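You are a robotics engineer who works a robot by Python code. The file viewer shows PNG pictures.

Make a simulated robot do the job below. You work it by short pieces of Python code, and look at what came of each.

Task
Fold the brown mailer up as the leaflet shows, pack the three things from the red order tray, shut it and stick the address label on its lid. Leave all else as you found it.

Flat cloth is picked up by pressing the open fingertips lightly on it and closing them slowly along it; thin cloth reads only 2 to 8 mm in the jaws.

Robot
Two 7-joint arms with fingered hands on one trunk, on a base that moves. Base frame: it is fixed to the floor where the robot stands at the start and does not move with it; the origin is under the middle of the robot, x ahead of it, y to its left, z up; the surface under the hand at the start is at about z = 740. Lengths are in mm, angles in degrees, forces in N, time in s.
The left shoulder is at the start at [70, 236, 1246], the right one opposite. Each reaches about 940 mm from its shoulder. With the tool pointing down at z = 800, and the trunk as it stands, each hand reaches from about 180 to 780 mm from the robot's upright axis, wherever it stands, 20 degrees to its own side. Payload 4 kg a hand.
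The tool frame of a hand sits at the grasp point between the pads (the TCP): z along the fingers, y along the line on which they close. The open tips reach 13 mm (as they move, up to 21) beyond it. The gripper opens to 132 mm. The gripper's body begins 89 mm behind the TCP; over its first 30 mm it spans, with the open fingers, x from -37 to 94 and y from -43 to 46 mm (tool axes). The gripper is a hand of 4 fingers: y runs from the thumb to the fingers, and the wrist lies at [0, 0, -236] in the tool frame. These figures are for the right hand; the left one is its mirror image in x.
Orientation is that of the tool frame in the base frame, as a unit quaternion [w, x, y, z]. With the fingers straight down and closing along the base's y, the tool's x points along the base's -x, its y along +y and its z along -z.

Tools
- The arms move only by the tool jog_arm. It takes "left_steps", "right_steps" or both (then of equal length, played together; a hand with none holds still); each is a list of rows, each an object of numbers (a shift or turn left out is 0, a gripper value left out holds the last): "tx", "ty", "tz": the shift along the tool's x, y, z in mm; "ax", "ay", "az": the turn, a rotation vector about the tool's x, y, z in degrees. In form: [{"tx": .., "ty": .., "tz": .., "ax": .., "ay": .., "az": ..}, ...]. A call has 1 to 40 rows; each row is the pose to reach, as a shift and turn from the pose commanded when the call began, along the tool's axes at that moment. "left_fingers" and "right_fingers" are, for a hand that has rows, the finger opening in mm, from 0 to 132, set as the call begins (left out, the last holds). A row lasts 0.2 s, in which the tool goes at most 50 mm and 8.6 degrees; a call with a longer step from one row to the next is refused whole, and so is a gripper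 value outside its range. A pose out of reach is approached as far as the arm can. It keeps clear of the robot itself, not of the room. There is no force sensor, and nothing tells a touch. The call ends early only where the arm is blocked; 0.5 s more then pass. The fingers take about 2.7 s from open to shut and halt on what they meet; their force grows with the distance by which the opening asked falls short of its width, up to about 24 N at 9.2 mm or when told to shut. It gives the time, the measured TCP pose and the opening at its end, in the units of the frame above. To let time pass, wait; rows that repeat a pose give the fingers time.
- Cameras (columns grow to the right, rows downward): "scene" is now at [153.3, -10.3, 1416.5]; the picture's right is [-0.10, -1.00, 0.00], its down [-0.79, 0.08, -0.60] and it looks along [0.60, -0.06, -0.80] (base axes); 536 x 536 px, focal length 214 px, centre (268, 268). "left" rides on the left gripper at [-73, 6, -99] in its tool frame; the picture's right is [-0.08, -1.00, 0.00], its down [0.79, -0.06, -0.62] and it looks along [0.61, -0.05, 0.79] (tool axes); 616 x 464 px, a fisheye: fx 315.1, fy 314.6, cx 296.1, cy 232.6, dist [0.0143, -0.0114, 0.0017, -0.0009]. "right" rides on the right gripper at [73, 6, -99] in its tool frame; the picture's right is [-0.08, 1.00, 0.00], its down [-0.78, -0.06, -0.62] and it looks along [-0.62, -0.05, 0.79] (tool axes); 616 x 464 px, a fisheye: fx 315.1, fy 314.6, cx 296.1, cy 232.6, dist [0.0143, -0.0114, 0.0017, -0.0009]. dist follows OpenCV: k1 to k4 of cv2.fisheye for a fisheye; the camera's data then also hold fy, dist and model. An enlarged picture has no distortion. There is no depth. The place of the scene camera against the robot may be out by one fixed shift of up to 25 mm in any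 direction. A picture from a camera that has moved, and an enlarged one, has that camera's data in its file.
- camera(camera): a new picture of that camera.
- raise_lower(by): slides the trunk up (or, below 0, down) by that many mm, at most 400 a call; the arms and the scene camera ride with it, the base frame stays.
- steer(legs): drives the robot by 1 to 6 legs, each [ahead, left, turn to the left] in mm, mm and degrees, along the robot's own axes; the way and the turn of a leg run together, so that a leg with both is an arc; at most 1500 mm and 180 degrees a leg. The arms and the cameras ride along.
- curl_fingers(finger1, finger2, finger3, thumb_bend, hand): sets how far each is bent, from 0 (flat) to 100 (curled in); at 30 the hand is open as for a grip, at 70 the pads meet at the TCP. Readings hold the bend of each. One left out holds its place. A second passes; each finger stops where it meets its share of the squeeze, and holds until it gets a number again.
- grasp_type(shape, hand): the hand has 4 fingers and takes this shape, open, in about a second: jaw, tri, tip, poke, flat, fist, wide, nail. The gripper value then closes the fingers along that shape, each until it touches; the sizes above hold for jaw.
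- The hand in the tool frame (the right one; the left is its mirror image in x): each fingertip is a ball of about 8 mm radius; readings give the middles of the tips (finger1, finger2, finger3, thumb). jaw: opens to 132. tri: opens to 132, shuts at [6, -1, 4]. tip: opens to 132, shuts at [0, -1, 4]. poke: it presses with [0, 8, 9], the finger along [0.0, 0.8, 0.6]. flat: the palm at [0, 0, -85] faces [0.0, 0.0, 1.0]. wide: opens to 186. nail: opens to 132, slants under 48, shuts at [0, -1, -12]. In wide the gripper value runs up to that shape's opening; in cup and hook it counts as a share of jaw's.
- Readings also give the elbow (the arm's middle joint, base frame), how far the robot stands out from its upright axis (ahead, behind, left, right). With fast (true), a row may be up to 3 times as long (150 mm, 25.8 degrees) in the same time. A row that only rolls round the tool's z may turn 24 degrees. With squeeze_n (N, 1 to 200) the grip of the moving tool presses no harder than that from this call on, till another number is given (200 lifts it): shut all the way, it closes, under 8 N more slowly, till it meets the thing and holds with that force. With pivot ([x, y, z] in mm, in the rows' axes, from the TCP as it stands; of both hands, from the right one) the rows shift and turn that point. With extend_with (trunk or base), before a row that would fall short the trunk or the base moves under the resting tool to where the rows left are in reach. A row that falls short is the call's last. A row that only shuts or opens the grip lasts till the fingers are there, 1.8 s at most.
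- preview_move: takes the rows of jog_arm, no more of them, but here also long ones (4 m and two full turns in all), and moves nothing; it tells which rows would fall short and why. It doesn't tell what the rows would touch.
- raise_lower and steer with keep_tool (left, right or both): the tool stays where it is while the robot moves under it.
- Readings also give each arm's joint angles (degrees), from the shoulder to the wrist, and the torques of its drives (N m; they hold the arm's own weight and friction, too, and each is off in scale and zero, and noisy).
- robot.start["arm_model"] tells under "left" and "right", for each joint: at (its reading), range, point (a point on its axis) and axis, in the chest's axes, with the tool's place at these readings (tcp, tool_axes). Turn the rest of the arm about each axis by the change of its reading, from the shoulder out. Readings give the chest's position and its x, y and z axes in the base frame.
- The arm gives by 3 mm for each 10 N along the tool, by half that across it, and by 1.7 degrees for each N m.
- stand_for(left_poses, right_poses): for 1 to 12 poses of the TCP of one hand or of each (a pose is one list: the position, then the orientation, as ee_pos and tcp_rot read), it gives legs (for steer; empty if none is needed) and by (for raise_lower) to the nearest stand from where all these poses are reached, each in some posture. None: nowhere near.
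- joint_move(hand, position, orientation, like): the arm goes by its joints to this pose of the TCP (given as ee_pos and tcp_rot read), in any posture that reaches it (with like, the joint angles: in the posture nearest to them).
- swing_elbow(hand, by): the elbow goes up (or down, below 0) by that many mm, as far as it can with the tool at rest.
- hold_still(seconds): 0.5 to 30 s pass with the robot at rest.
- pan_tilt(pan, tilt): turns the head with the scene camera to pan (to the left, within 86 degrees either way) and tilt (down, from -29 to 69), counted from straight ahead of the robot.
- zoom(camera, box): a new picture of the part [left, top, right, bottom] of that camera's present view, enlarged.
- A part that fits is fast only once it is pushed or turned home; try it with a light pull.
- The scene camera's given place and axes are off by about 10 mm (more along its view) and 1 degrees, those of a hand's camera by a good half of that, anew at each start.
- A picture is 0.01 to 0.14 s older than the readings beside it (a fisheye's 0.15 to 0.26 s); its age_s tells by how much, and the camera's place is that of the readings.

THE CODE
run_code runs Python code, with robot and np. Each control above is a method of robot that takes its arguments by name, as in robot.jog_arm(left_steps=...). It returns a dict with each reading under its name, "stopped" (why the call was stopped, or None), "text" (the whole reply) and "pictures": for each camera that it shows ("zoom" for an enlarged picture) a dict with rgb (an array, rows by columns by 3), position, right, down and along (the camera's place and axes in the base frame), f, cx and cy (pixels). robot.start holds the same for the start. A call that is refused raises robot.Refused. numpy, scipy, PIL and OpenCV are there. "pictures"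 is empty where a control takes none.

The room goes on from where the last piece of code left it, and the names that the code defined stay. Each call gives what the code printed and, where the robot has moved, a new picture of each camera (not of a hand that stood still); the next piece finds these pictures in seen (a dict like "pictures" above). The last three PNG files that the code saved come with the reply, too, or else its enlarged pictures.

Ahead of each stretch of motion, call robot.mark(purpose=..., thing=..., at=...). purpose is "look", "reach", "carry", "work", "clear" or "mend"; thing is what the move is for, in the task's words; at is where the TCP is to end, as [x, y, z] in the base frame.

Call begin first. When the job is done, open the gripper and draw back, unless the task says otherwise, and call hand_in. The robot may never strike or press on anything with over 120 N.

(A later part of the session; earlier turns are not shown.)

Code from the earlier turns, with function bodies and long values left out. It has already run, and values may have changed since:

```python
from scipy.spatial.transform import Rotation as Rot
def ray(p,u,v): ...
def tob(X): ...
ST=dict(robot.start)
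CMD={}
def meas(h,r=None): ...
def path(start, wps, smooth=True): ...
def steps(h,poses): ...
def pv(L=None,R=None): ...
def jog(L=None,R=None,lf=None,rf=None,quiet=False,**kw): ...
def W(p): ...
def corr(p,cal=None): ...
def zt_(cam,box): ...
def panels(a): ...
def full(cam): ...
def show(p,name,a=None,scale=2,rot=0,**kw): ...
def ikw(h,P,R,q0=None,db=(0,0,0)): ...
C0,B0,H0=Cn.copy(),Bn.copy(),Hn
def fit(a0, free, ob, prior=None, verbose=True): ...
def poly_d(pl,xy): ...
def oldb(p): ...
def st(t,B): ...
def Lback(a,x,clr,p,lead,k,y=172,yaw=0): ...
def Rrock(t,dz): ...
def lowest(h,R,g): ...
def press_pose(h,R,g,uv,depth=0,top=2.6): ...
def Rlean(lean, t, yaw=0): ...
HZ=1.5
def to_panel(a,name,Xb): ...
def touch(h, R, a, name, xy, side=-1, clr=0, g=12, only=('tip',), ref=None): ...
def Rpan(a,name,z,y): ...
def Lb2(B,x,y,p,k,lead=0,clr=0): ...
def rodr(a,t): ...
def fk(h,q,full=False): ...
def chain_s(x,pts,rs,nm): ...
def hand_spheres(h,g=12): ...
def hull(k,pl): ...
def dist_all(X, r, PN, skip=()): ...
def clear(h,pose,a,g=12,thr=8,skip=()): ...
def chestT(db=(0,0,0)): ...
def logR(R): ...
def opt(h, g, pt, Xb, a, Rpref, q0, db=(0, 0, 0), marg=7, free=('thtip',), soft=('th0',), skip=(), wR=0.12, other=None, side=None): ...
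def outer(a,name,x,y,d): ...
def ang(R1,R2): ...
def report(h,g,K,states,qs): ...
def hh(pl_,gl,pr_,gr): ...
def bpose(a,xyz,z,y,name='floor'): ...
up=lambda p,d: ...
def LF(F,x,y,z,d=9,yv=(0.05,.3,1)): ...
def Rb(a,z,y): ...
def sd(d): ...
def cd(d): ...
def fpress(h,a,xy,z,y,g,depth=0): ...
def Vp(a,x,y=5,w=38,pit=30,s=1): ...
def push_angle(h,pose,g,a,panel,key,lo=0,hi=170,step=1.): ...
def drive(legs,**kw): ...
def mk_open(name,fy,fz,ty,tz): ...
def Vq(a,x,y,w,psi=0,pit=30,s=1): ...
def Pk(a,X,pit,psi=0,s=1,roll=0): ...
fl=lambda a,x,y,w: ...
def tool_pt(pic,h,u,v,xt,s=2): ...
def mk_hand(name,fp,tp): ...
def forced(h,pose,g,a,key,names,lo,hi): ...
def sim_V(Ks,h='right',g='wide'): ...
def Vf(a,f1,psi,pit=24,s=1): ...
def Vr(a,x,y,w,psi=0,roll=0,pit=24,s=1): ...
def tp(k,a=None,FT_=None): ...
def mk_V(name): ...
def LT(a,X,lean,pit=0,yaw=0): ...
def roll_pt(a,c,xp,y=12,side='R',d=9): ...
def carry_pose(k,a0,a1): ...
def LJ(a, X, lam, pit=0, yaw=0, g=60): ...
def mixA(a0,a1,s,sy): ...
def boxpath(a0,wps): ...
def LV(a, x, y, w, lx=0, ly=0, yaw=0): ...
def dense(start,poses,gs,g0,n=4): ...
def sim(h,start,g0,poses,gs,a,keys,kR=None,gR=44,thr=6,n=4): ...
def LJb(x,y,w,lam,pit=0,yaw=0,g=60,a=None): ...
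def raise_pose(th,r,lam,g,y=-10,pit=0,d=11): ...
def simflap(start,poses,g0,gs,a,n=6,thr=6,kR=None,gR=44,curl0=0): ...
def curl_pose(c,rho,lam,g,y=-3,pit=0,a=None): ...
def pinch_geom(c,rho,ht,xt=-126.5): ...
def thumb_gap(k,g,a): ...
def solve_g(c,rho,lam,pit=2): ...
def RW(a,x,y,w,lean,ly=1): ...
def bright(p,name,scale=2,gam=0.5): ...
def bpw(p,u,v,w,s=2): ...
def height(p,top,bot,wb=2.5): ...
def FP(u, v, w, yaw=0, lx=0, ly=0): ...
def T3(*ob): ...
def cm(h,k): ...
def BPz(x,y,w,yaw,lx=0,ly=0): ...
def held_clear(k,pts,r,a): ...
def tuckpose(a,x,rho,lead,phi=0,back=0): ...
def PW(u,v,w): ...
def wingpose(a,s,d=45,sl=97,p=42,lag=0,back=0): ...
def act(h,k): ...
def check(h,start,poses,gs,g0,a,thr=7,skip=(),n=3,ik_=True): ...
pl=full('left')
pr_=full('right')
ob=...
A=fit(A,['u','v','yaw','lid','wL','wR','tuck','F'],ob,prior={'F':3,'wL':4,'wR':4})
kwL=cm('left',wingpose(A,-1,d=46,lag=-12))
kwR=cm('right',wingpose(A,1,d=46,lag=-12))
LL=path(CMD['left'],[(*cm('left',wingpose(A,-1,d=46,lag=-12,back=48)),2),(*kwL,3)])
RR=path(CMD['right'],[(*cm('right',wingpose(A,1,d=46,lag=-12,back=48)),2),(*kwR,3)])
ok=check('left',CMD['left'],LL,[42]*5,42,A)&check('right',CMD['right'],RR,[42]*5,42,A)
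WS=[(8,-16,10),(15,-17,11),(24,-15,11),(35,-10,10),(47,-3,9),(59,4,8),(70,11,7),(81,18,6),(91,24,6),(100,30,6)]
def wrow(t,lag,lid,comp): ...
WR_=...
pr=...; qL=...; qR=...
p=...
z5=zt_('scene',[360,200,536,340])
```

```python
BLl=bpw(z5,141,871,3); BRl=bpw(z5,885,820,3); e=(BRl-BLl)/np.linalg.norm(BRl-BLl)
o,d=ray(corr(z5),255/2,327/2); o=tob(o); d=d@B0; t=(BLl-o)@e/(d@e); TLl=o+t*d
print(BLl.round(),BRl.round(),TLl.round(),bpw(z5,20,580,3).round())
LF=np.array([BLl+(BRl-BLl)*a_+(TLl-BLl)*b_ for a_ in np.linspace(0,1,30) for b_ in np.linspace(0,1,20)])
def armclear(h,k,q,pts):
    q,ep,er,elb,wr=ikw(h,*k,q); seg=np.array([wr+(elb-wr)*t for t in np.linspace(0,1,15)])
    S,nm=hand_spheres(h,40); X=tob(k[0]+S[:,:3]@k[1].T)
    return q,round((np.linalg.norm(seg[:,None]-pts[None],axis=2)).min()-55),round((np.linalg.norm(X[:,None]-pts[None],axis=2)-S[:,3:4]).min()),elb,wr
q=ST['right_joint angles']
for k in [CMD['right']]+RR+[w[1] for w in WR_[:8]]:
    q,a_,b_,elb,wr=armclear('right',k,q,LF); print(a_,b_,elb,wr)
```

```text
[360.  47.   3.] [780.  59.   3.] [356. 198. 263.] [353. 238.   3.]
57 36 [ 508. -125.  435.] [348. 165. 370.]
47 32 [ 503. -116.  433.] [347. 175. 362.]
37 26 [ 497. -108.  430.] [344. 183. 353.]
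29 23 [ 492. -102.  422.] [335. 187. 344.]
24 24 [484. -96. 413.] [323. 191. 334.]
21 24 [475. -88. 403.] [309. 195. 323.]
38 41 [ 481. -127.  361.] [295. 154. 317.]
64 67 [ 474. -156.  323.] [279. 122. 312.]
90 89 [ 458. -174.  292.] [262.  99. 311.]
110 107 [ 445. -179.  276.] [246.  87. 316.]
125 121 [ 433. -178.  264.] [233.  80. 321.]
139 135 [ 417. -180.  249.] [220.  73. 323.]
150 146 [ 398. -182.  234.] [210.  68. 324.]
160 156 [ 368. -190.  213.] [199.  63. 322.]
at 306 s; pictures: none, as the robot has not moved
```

```python
jog(L=LL,R=RR)
jog(L=[kwL],R=[kwR],lf=0,rf=0,squeeze_n=200)
p=zt_('scene',[175,200,360,340]); show(p,'a.png',A,2)
WS=[(8,-16,10,2),(15,-17,11,4),(23,-15,11,5),(33,-11,10,5),(44,-5,9,4.5),(55,1,8,4),(65,8,7,3.5),(75,14,6,3),(84,20,6,3),(93,25,6,2.5),(100,30,6,2.5)]
WR_=[wrow(*w) for w in WS]
print(steps('left',[w[0] for w in WR_]),steps('right',[w[1] for w in WR_]))
```

```text
left tcp [-170.8  242.8  172.1] err [-2.6  1.  -0.6] rot err [-0.2 -0.1 -0.2] open 41.2 q [78, 52, -96, 94, -30, 15, 140] 
    tips [[-159.5, 272.4, 192.6], [-174.9, 272.5, 174.4], [-190.4, 271.7, 158.0], [-160.4, 214.6, 163.5]] bend [57.0, 57.0, 57.0, 58.0]
right tcp [134.5 252.2 174.5] err [-1.7 -1.4  2.6] rot err [ 0.4 -0.3  0. ] open 41.2 q [69, 62, -83, 94, -38, 19, 131] 
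    tips [[119.3, 280.3, 194.3], [134.7, 281.5, 177.3], [151.7, 283.1, 160.3], [127.3, 222.9, 165.5]] bend [57.0, 58.0, 57.0, 57.0]
left tcp [-171.8  243.7  173. ] err [-3.6  2.   0.3] rot err [-0.2 -0.  -0.4] open 0.1 q [78, 52, -96, 94, -30, 15, 140] 
    tips [[-154.9, 252.8, 188.7], [-170.5, 252.8, 171.1], [-186.1, 252.2, 153.8], [-167.8, 238.0, 169.5]] bend [70.0, 70.0, 70.0, 70.0]
right tcp [133.1 252.8 173.9] err [-3.1 -0.9  2. ] rot err [ 0.3 -0.4  0.1] open 0.1 q [69, 62, -83, 94, -38, 19, 131] 
    tips [[115.2, 259.0, 189.1], [130.5, 260.3, 172.3], [146.0, 260.9, 154.7], [130.3, 245.8, 170.0]] bend [70.0, 70.0, 71.0, 71.0]
(np.float64(7.8), np.float64(8.1)) (np.float64(7.8), np.float64(10.3))
at 311 s; pictures: scene, right, left, a.png
```

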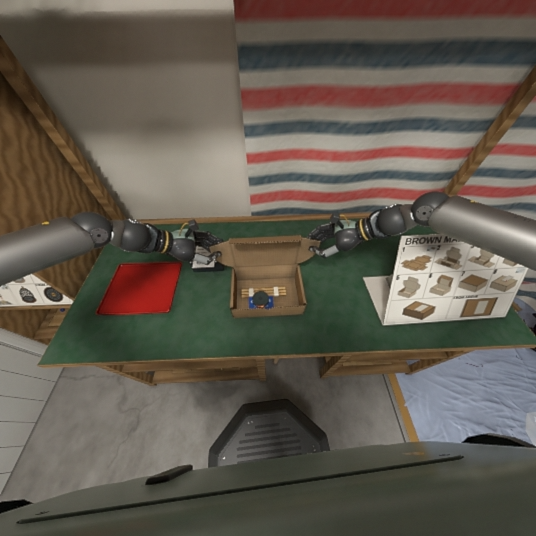

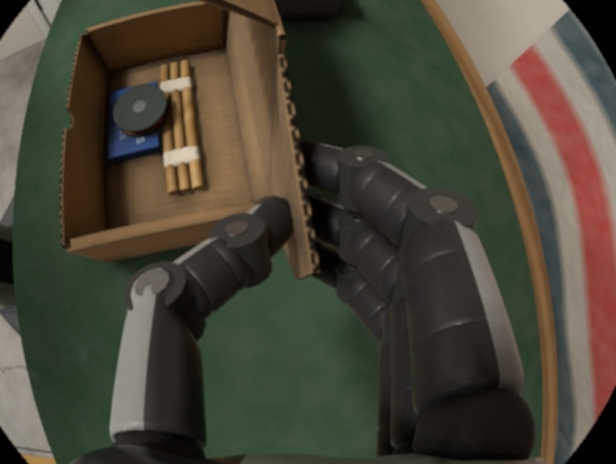

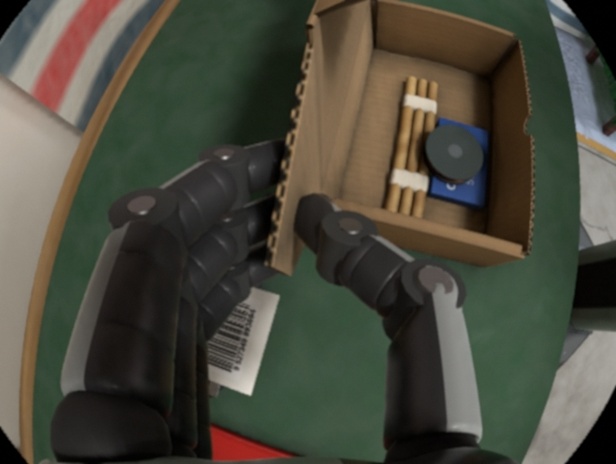

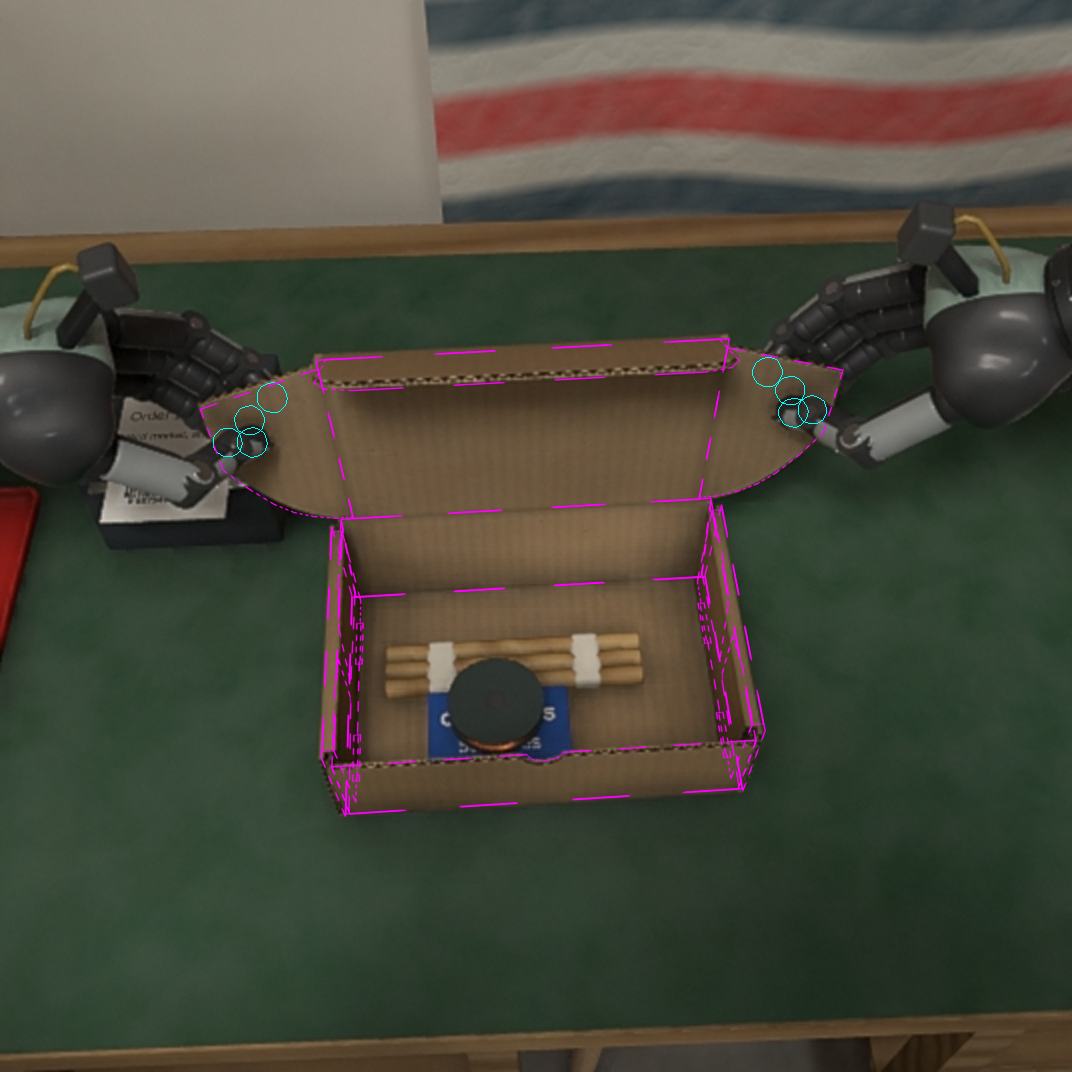

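```python
WS=[(6,-14,10,1),(11,-16,10.5,2.5),(17,-17,11,4),(24,-15,11,5),(34,-11,10,5),(44,-5,9,4.5),(55,1,8,4),(65,8,7,3.5),(75,14,6,3),(84,20,6,3),(93,25,6,2.5),(100,30,6,2.5)]
WR_=[wrow(*w) for w in WS]
print(steps('left',[w[0] for w in WR_]),steps('right',[w[1] for w in WR_]))
robot.mark(purpose='work',thing='brown mailer (lid wings)',at=WR_[-1][0][0].round().tolist())
jog(L=[w[0] for w in WR_[:6]],R=[w[1] for w in WR_[:6]])
Am=WR_[5][2]
p=zt_('scene',[175,200,360,340]); show(p,'a.png',Am,2)
pl=full('left'); show(pl,'b.png',Am,2)
pr_=full('right'); show(pr_,'c.png',Am,2)
```

```text
(np.float64(7.4), np.float64(8.1)) (np.float64(7.4), np.float64(8.1))
left tcp [-158.9  216.8  170.9] err [-8.1  2.  -0.4] rot err [0.  0.3 0.1] open 0.1 q [71, 55, -93, 116, -23, -26, 170] 
    tips [[-151.7, 234.9, 186.3], [-162.8, 224.8, 168.2], [-173.8, 214.4, 150.5], [-152.1, 214.2, 168.2]] bend [70.0, 70.0, 70.0, 70.0]
right tcp [119.4 222.9 171.1] err [-0.9 -0.5  0.8] rot err [ 0.5 -0.6 -0.4] open 0.1 q [59, 68, -80, 120, -24, -24, 166] 
    tips [[110.5, 239.7, 186.3], [121.7, 230.3, 168.8], [133.3, 221.8, 150.9], [113.1, 219.2, 168.6]] bend [70.0, 70.0, 71.0, 71.0]
at 312 s; pictures: scene, right, left, a.png, b.png, c.png
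```

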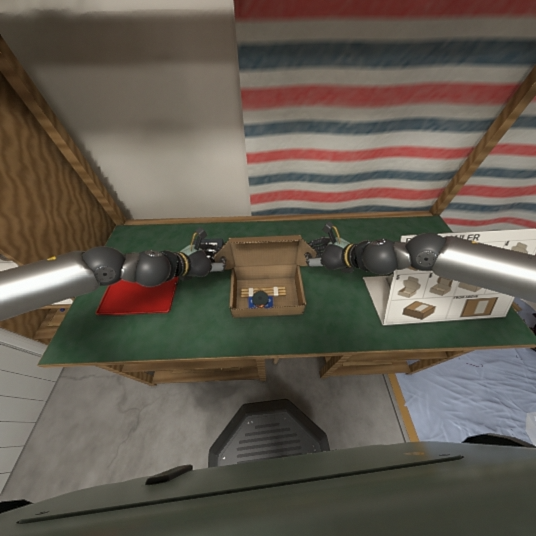

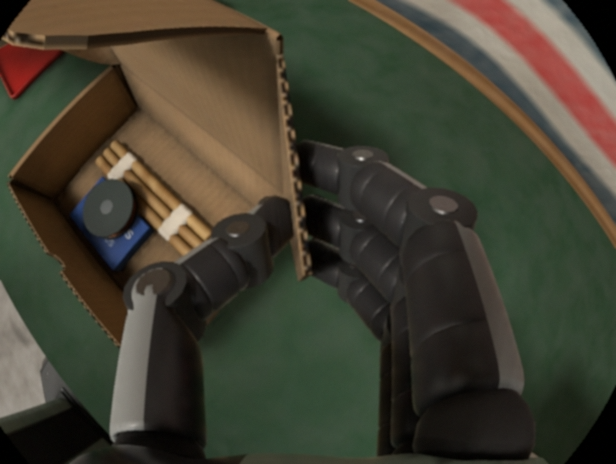

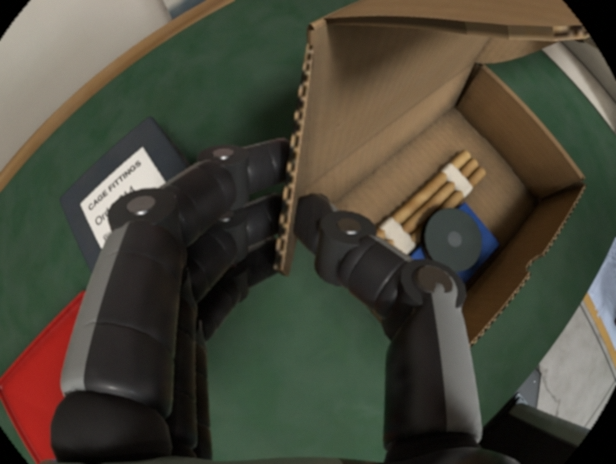

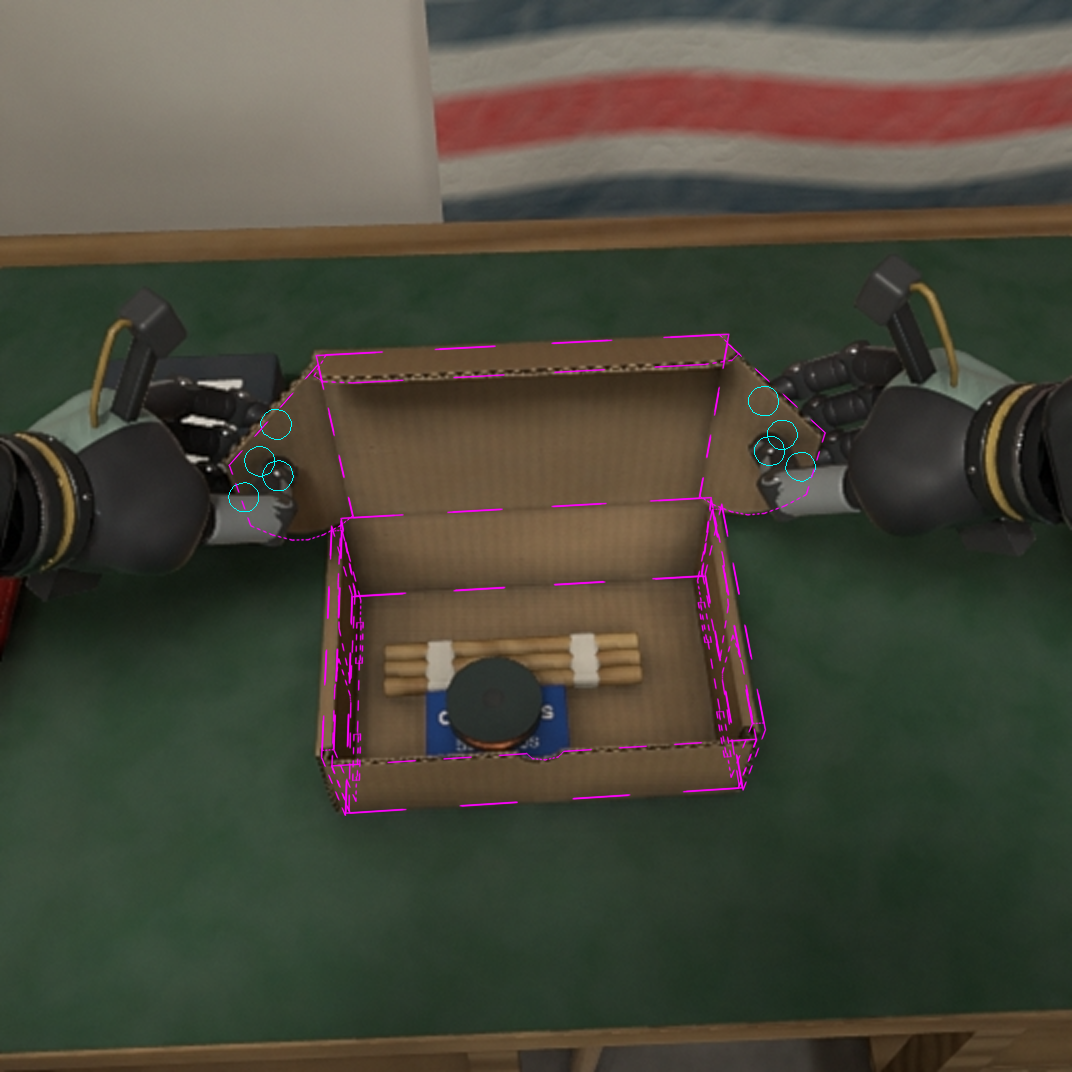

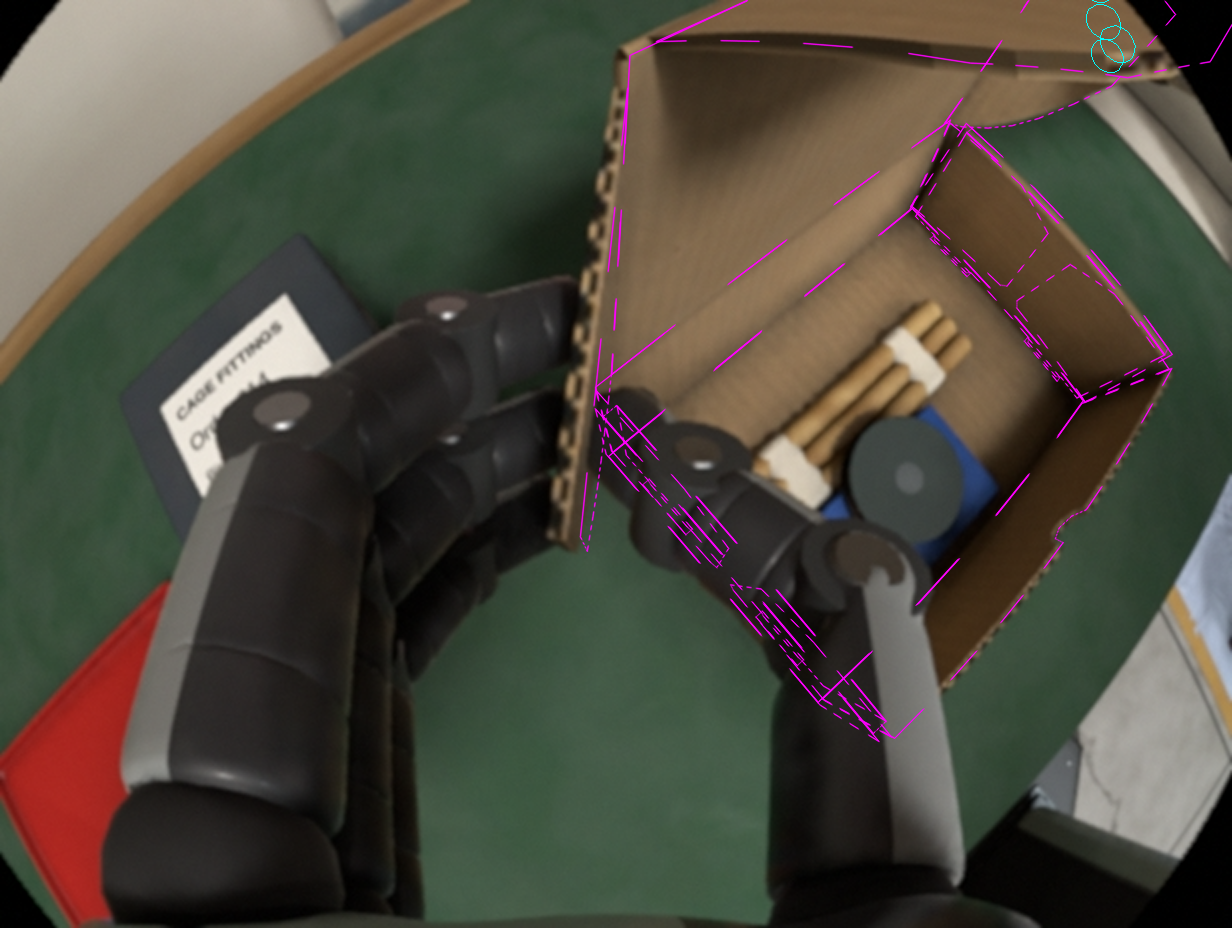

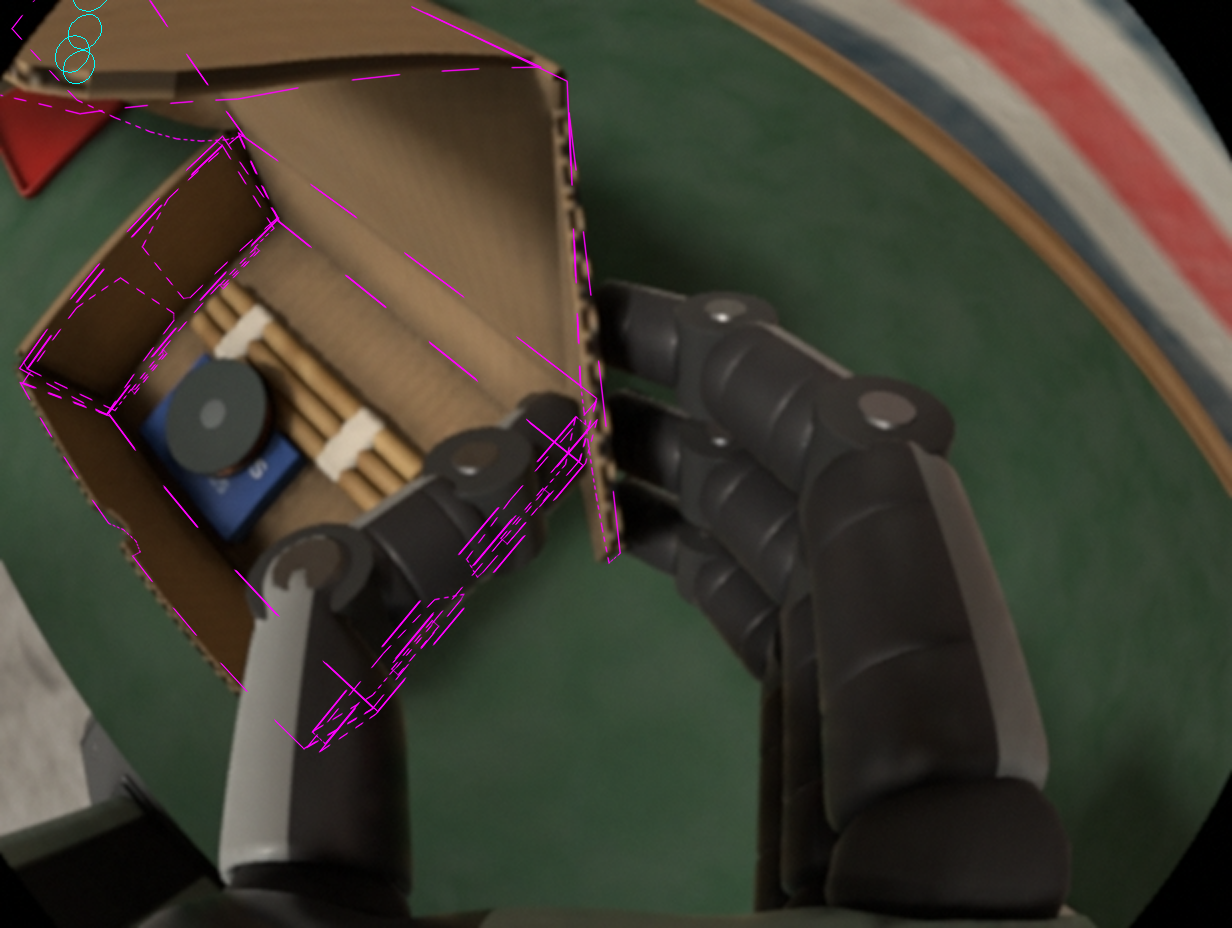

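```python
Lr=[w[0] for w in WR_[6:]]; Rr=[w[1] for w in WR_[6:]]
r=pv(L=Lr,R=Rr)
if 'every row is in reach' in r['text']:
    jog(L=Lr,R=Rr)
    Am=WR_[-1][2]
    p=zt_('scene',[185,210,350,340]); show(p,'a.png',Am,2)
    pl=full('left'); show(pl,'b.png',Am,2)
    pr_=full('right'); show(pr_,'c.png',Am,2)
```

```text
L steps 6 (np.float64(7.4), np.float64(8.1))
R steps 6 (np.float64(7.4), np.float64(8.1))
every row is in reach
left fingertips at the last pose, as now bent (base frame): [[663.0, -8.0, 926.0], [650.0, -16.0, 908.0], [637.0, -24.0, 891.0], [650.0, -29.0, 914.0]]
right fingertips at the last pose, as now bent (base frame): [[741.0, -202.0, 927.0], [727.0, -205.0, 910.0], [712.0, -208.0, 893.0], [718.0, -196.0, 916.0]]
left tcp [-122.7  209.9  173.1] err [-10.9   3.3   0. ] rot err [-0.4  1.4  0.8] open 0.1 q [11, 20, -20, 119, -43, -57, 164] 
    tips [[-131.1, 230.0, 185.0], [-129.2, 214.6, 168.3], [-125.3, 199.1, 150.3], [-112.6, 211.8, 172.6]] bend [71.0, 70.0, 70.0, 70.0]
right tcp [ 84.7 211.5 173.3] err [ 2.9 -1.7  1.2] rot err [ 0.1 -1.6 -0.7] open 0.1 q [3, 23, -6, 124, -51, -53, 167] 
    tips [[91.6, 230.7, 185.2], [90.6, 216.7, 168.5], [87.3, 202.1, 150.8], [73.3, 213.3, 174.0]] bend [71.0, 71.0, 71.0, 70.0]
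at 315 s; pictures: scene, right, left, a.png, b.png, c.png
```

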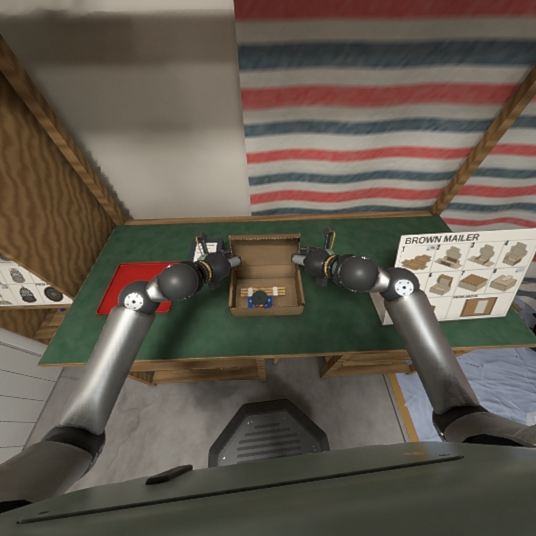

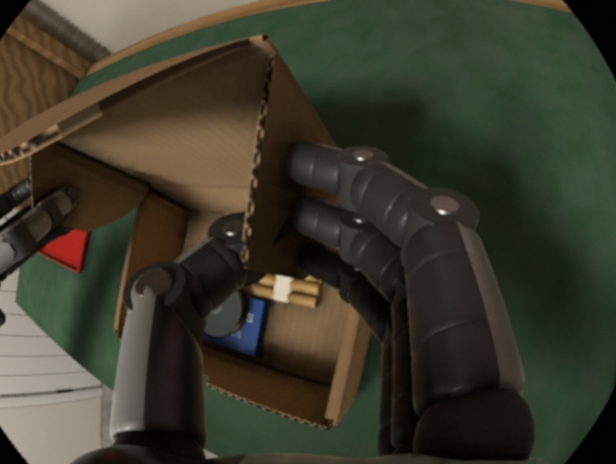

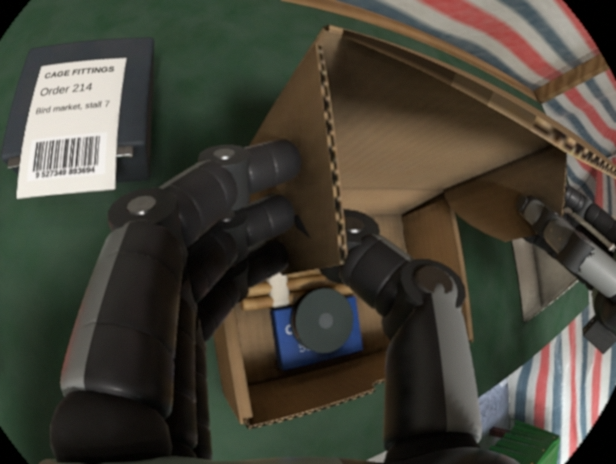

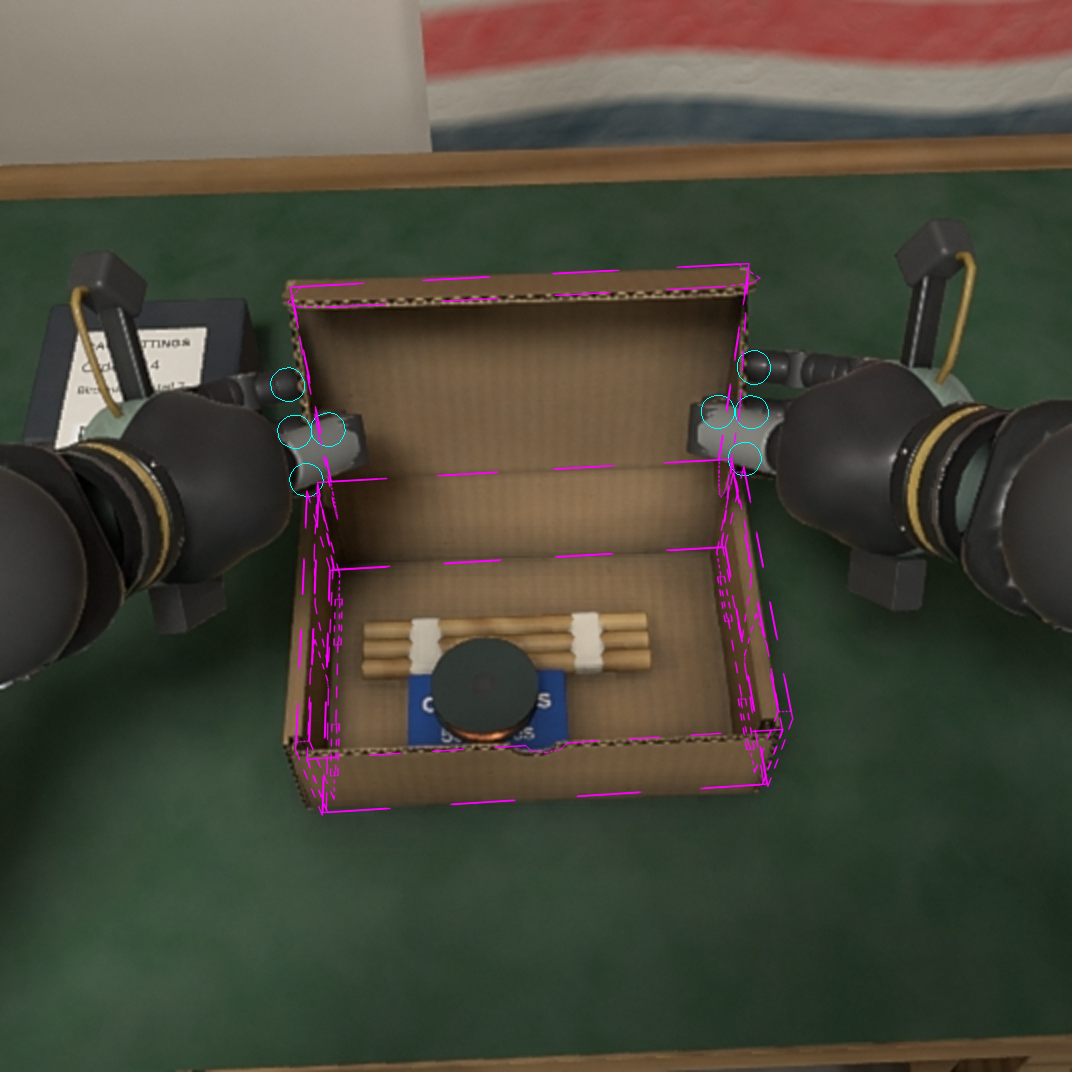

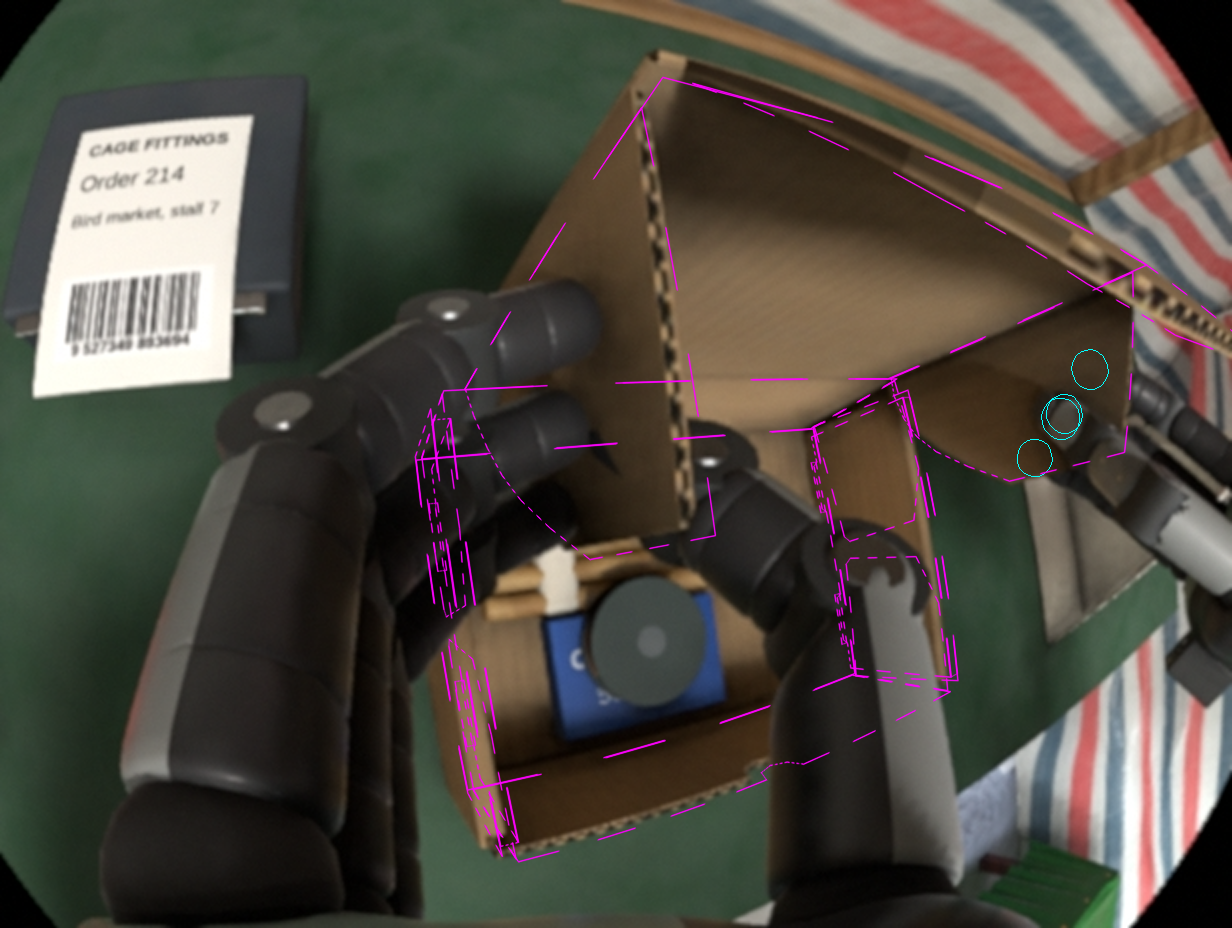

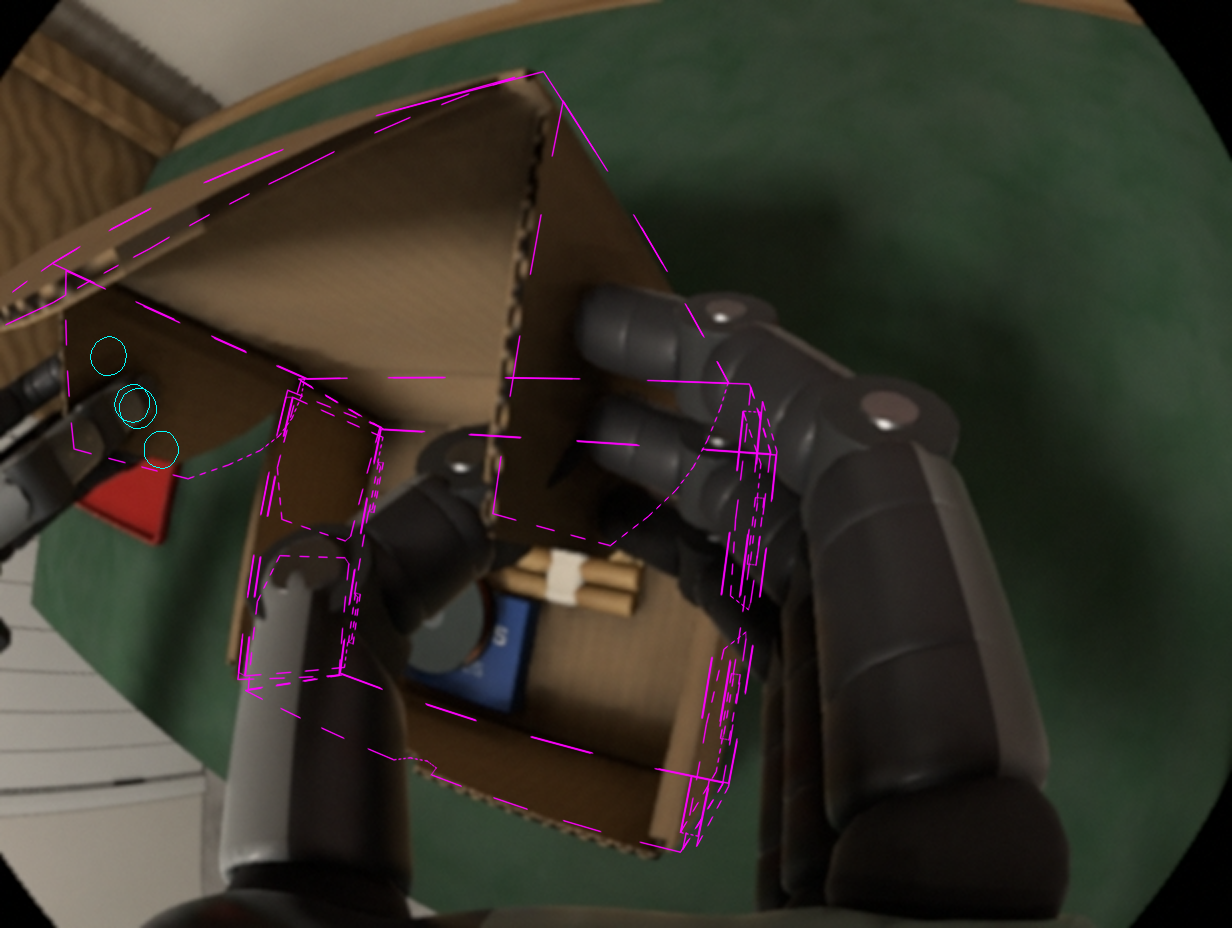

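```python
lab3=zt_('left',[0,30,180,210])
ob=[(p,2,'floor',-117,-77.5,309,807,0),(p,2,'floor',117,-77.5,758,791,0),(p,2,'floor',-110,74.5,340,566,3),(p,2,'lid',107,300,746,267),(p,2,'lid',-107,300,290,282),(p,2,'F',114.5,-150.5,773,737),(p,2,'F',-114.5,-150.5,293,753),
    (pl,2,'wL',-172.5,271,687,527),(pl,2,'wL',-107,293,638,92),(pl,2,'F',-114.5,-150.5,497,853),(pl,2,'wR',172.5,215,1005,481),(pl,2,'wR',172.5,271,1126,453),(pr_,2,'wR',172.5,271,489,522),(pr_,2,'wR',107,293,543,108),(pr_,2,'F',114.5,-150.5,660,855)]
A1=fit(dict(A,wL=95,wR=95,lid=6),['u','v','yaw','lid','wL','wR','F','B'],ob,prior={'F':3,'B':1})
show(pl,'b.png',A1,2); show(pr_,'c.png',A1,2); show(lab3,'a.png',None,2)
```

```text
{'u': -19.9, 'v': 174.3, 'yaw': -0.1, 'lid': 7.0, 'wL': 98.2, 'wR': 98.2, 'F': 84.5, 'B': 83.4} res [1.7, 0.9, 1.6, 0.3, 1.1, 1.3, 0.9, 1.7, 1.4, 1.7, 1.8, 2.1, 0.5, 1.7, 0.9]
at 315 s; pictures: b.png, c.png, a.png
```

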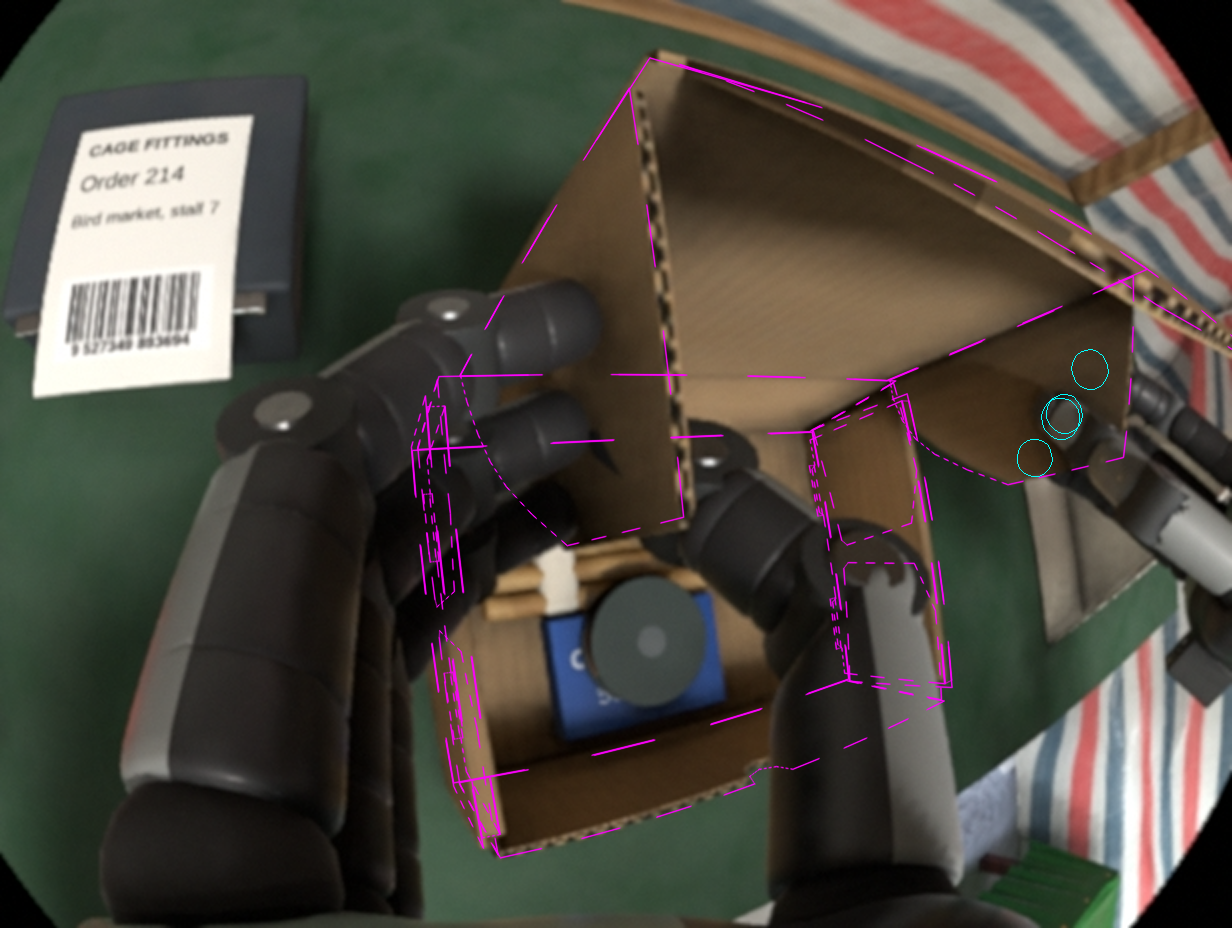

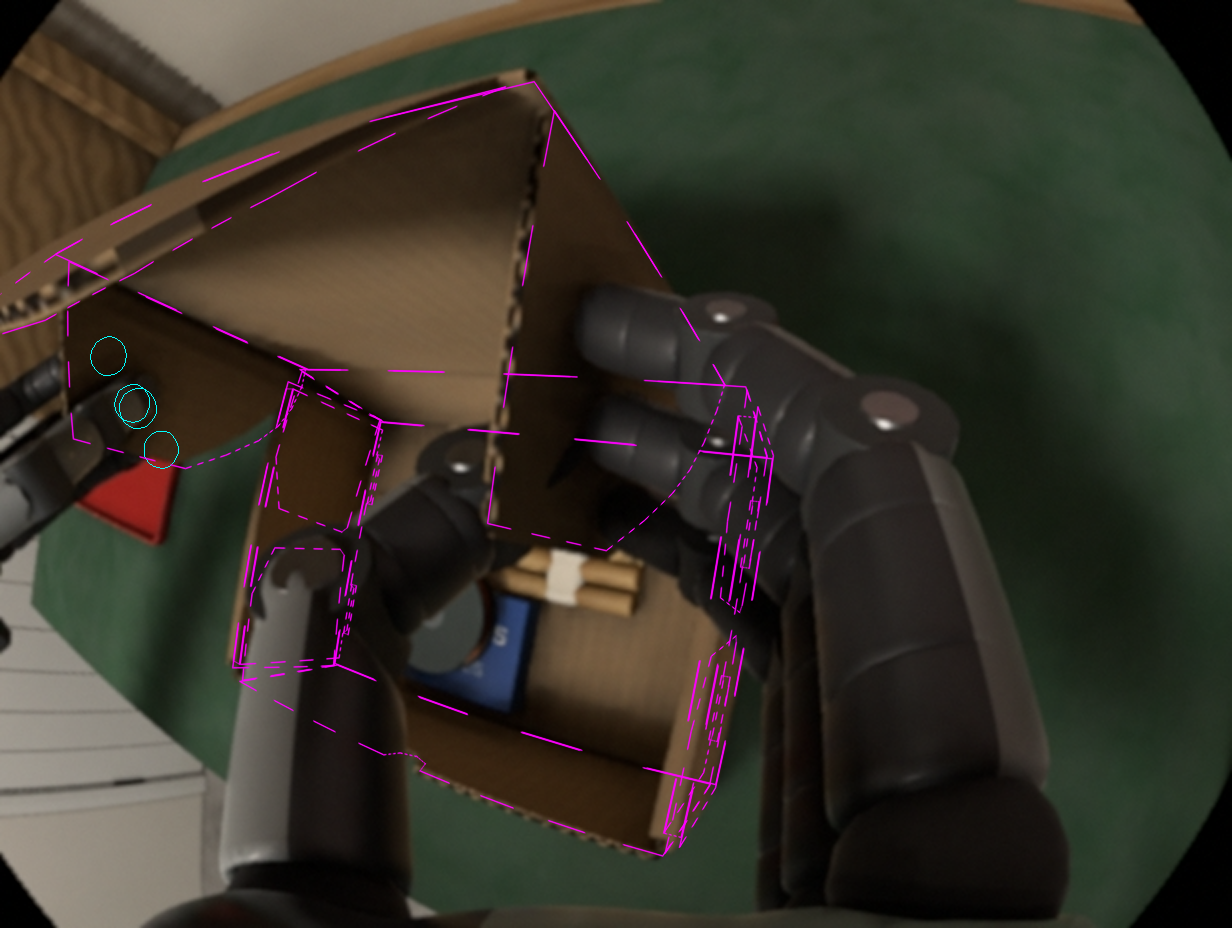

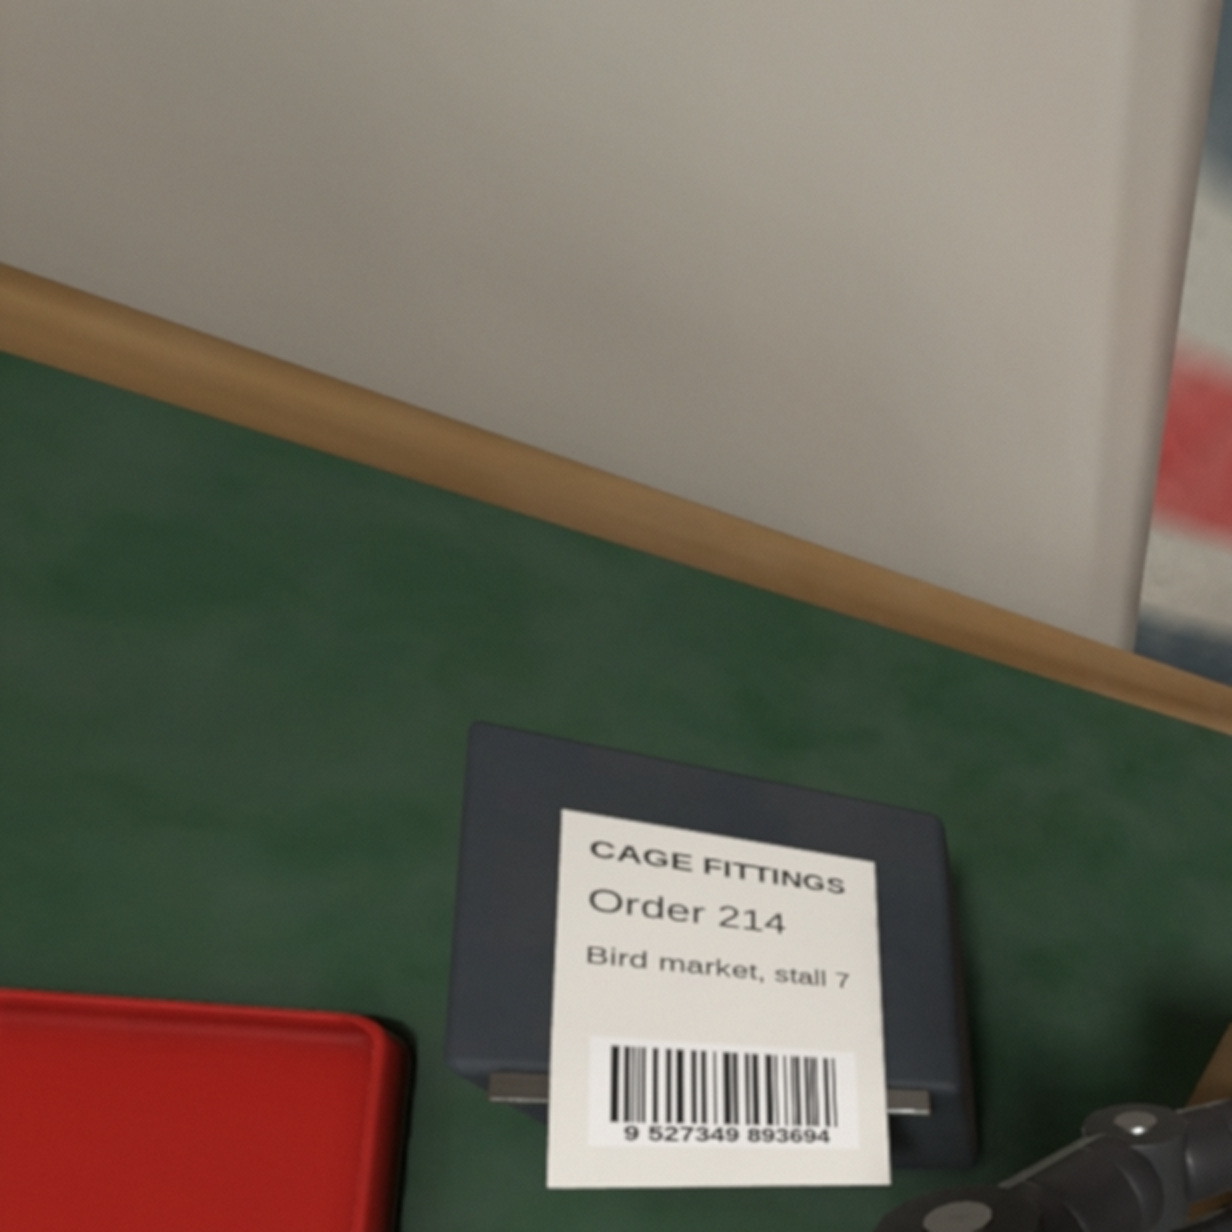

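```python
A=A1
def lidrot(k,a,deg):
    T=panels(a)['lid'][0]; pt=W((T@np.array([0,151,HZ,1.]))[:3]); ax=B0@T[:3,0]; Rr_=Rot.from_rotvec(ax*np.radians(deg)).as_matrix()
    return pt+Rr_@(k[0]-pt),Rr_@k[1]
dl=[5,12,20,28,35,40]
Lr=[lidrot(CMD['left'],A,d) for d in dl]; Rr=[lidrot(CMD['right'],A,d) for d in dl]
aend=dict(A,lid=A['lid']+40)
print(clear('left',lidrot(meas('left'),A,40),aend,4,12,skip=('wL',)),clear('right',lidrot(meas('right'),A,40),aend,4,12,skip=('wR',)))
r=pv(L=Lr,R=Rr)
if 'every row is in reach' in r['text']:
    robot.mark(purpose='work',thing='brown mailer (lid)',at=Lr[-1][0].round().tolist())
    jog(L=Lr,R=Rr)
    Am=aend
    p=zt_('scene',[185,210,350,340]); show(p,'a.png',Am,2)
    pl=full('left'); show(pl,'b.png',Am,2)
    pr_=full('right'); show(pr_,'c.png',Am,2)
```

```text
{'SL': ('f30', 6), 'rL': ('f30', 5), 'IL': ('f30', 7)} {'SR': ('f30', 9), 'rR': ('f30', 8), 'IR': ('f30', 10)}
L steps 6 (np.float64(15.4), np.float64(8.0))
R steps 6 (np.float64(14.8), np.float64(8.0))
every row is in reach
left fingertips at the last pose, as now bent (base frame): [[605.0, -30.0, 879.0], [604.0, -32.0, 857.0], [606.0, -35.0, 834.0], [605.0, -49.0, 859.0]]
right fingertips at the last pose, as now bent (base frame): [[682.0, -225.0, 885.0], [681.0, -223.0, 862.0], [680.0, -221.0, 839.0], [669.0, -211.0, 864.0]]
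left tcp [-122.9  160.2  118.9] err [-11.1   3.5   2.2] rot err [-0.1  0.8  1.2] open 0.1 q [-12, 23, -35, 107, 16, 5, 110] 
    tips [[-131.3, 167.8, 141.0], [-129.4, 166.9, 118.4], [-125.6, 166.8, 94.5], [-114.0, 161.7, 120.2]] bend [71.0, 70.0, 70.0, 70.0]
right tcp [ 85.1 161.7 121.1] err [ 3.4 -0.6  0.7] rot err [ 0.1 -1.  -1.3] open 0.1 q [-24, 15, -13, 111, -1, 6, 103] 
    tips [[91.9, 168.7, 142.5], [91.0, 168.7, 120.7], [87.8, 168.9, 97.8], [75.9, 162.2, 121.3]] bend [71.0, 71.0, 70.0, 70.0]
at 316 s; pictures: scene, right, left, a.png, b.png, c.png
```

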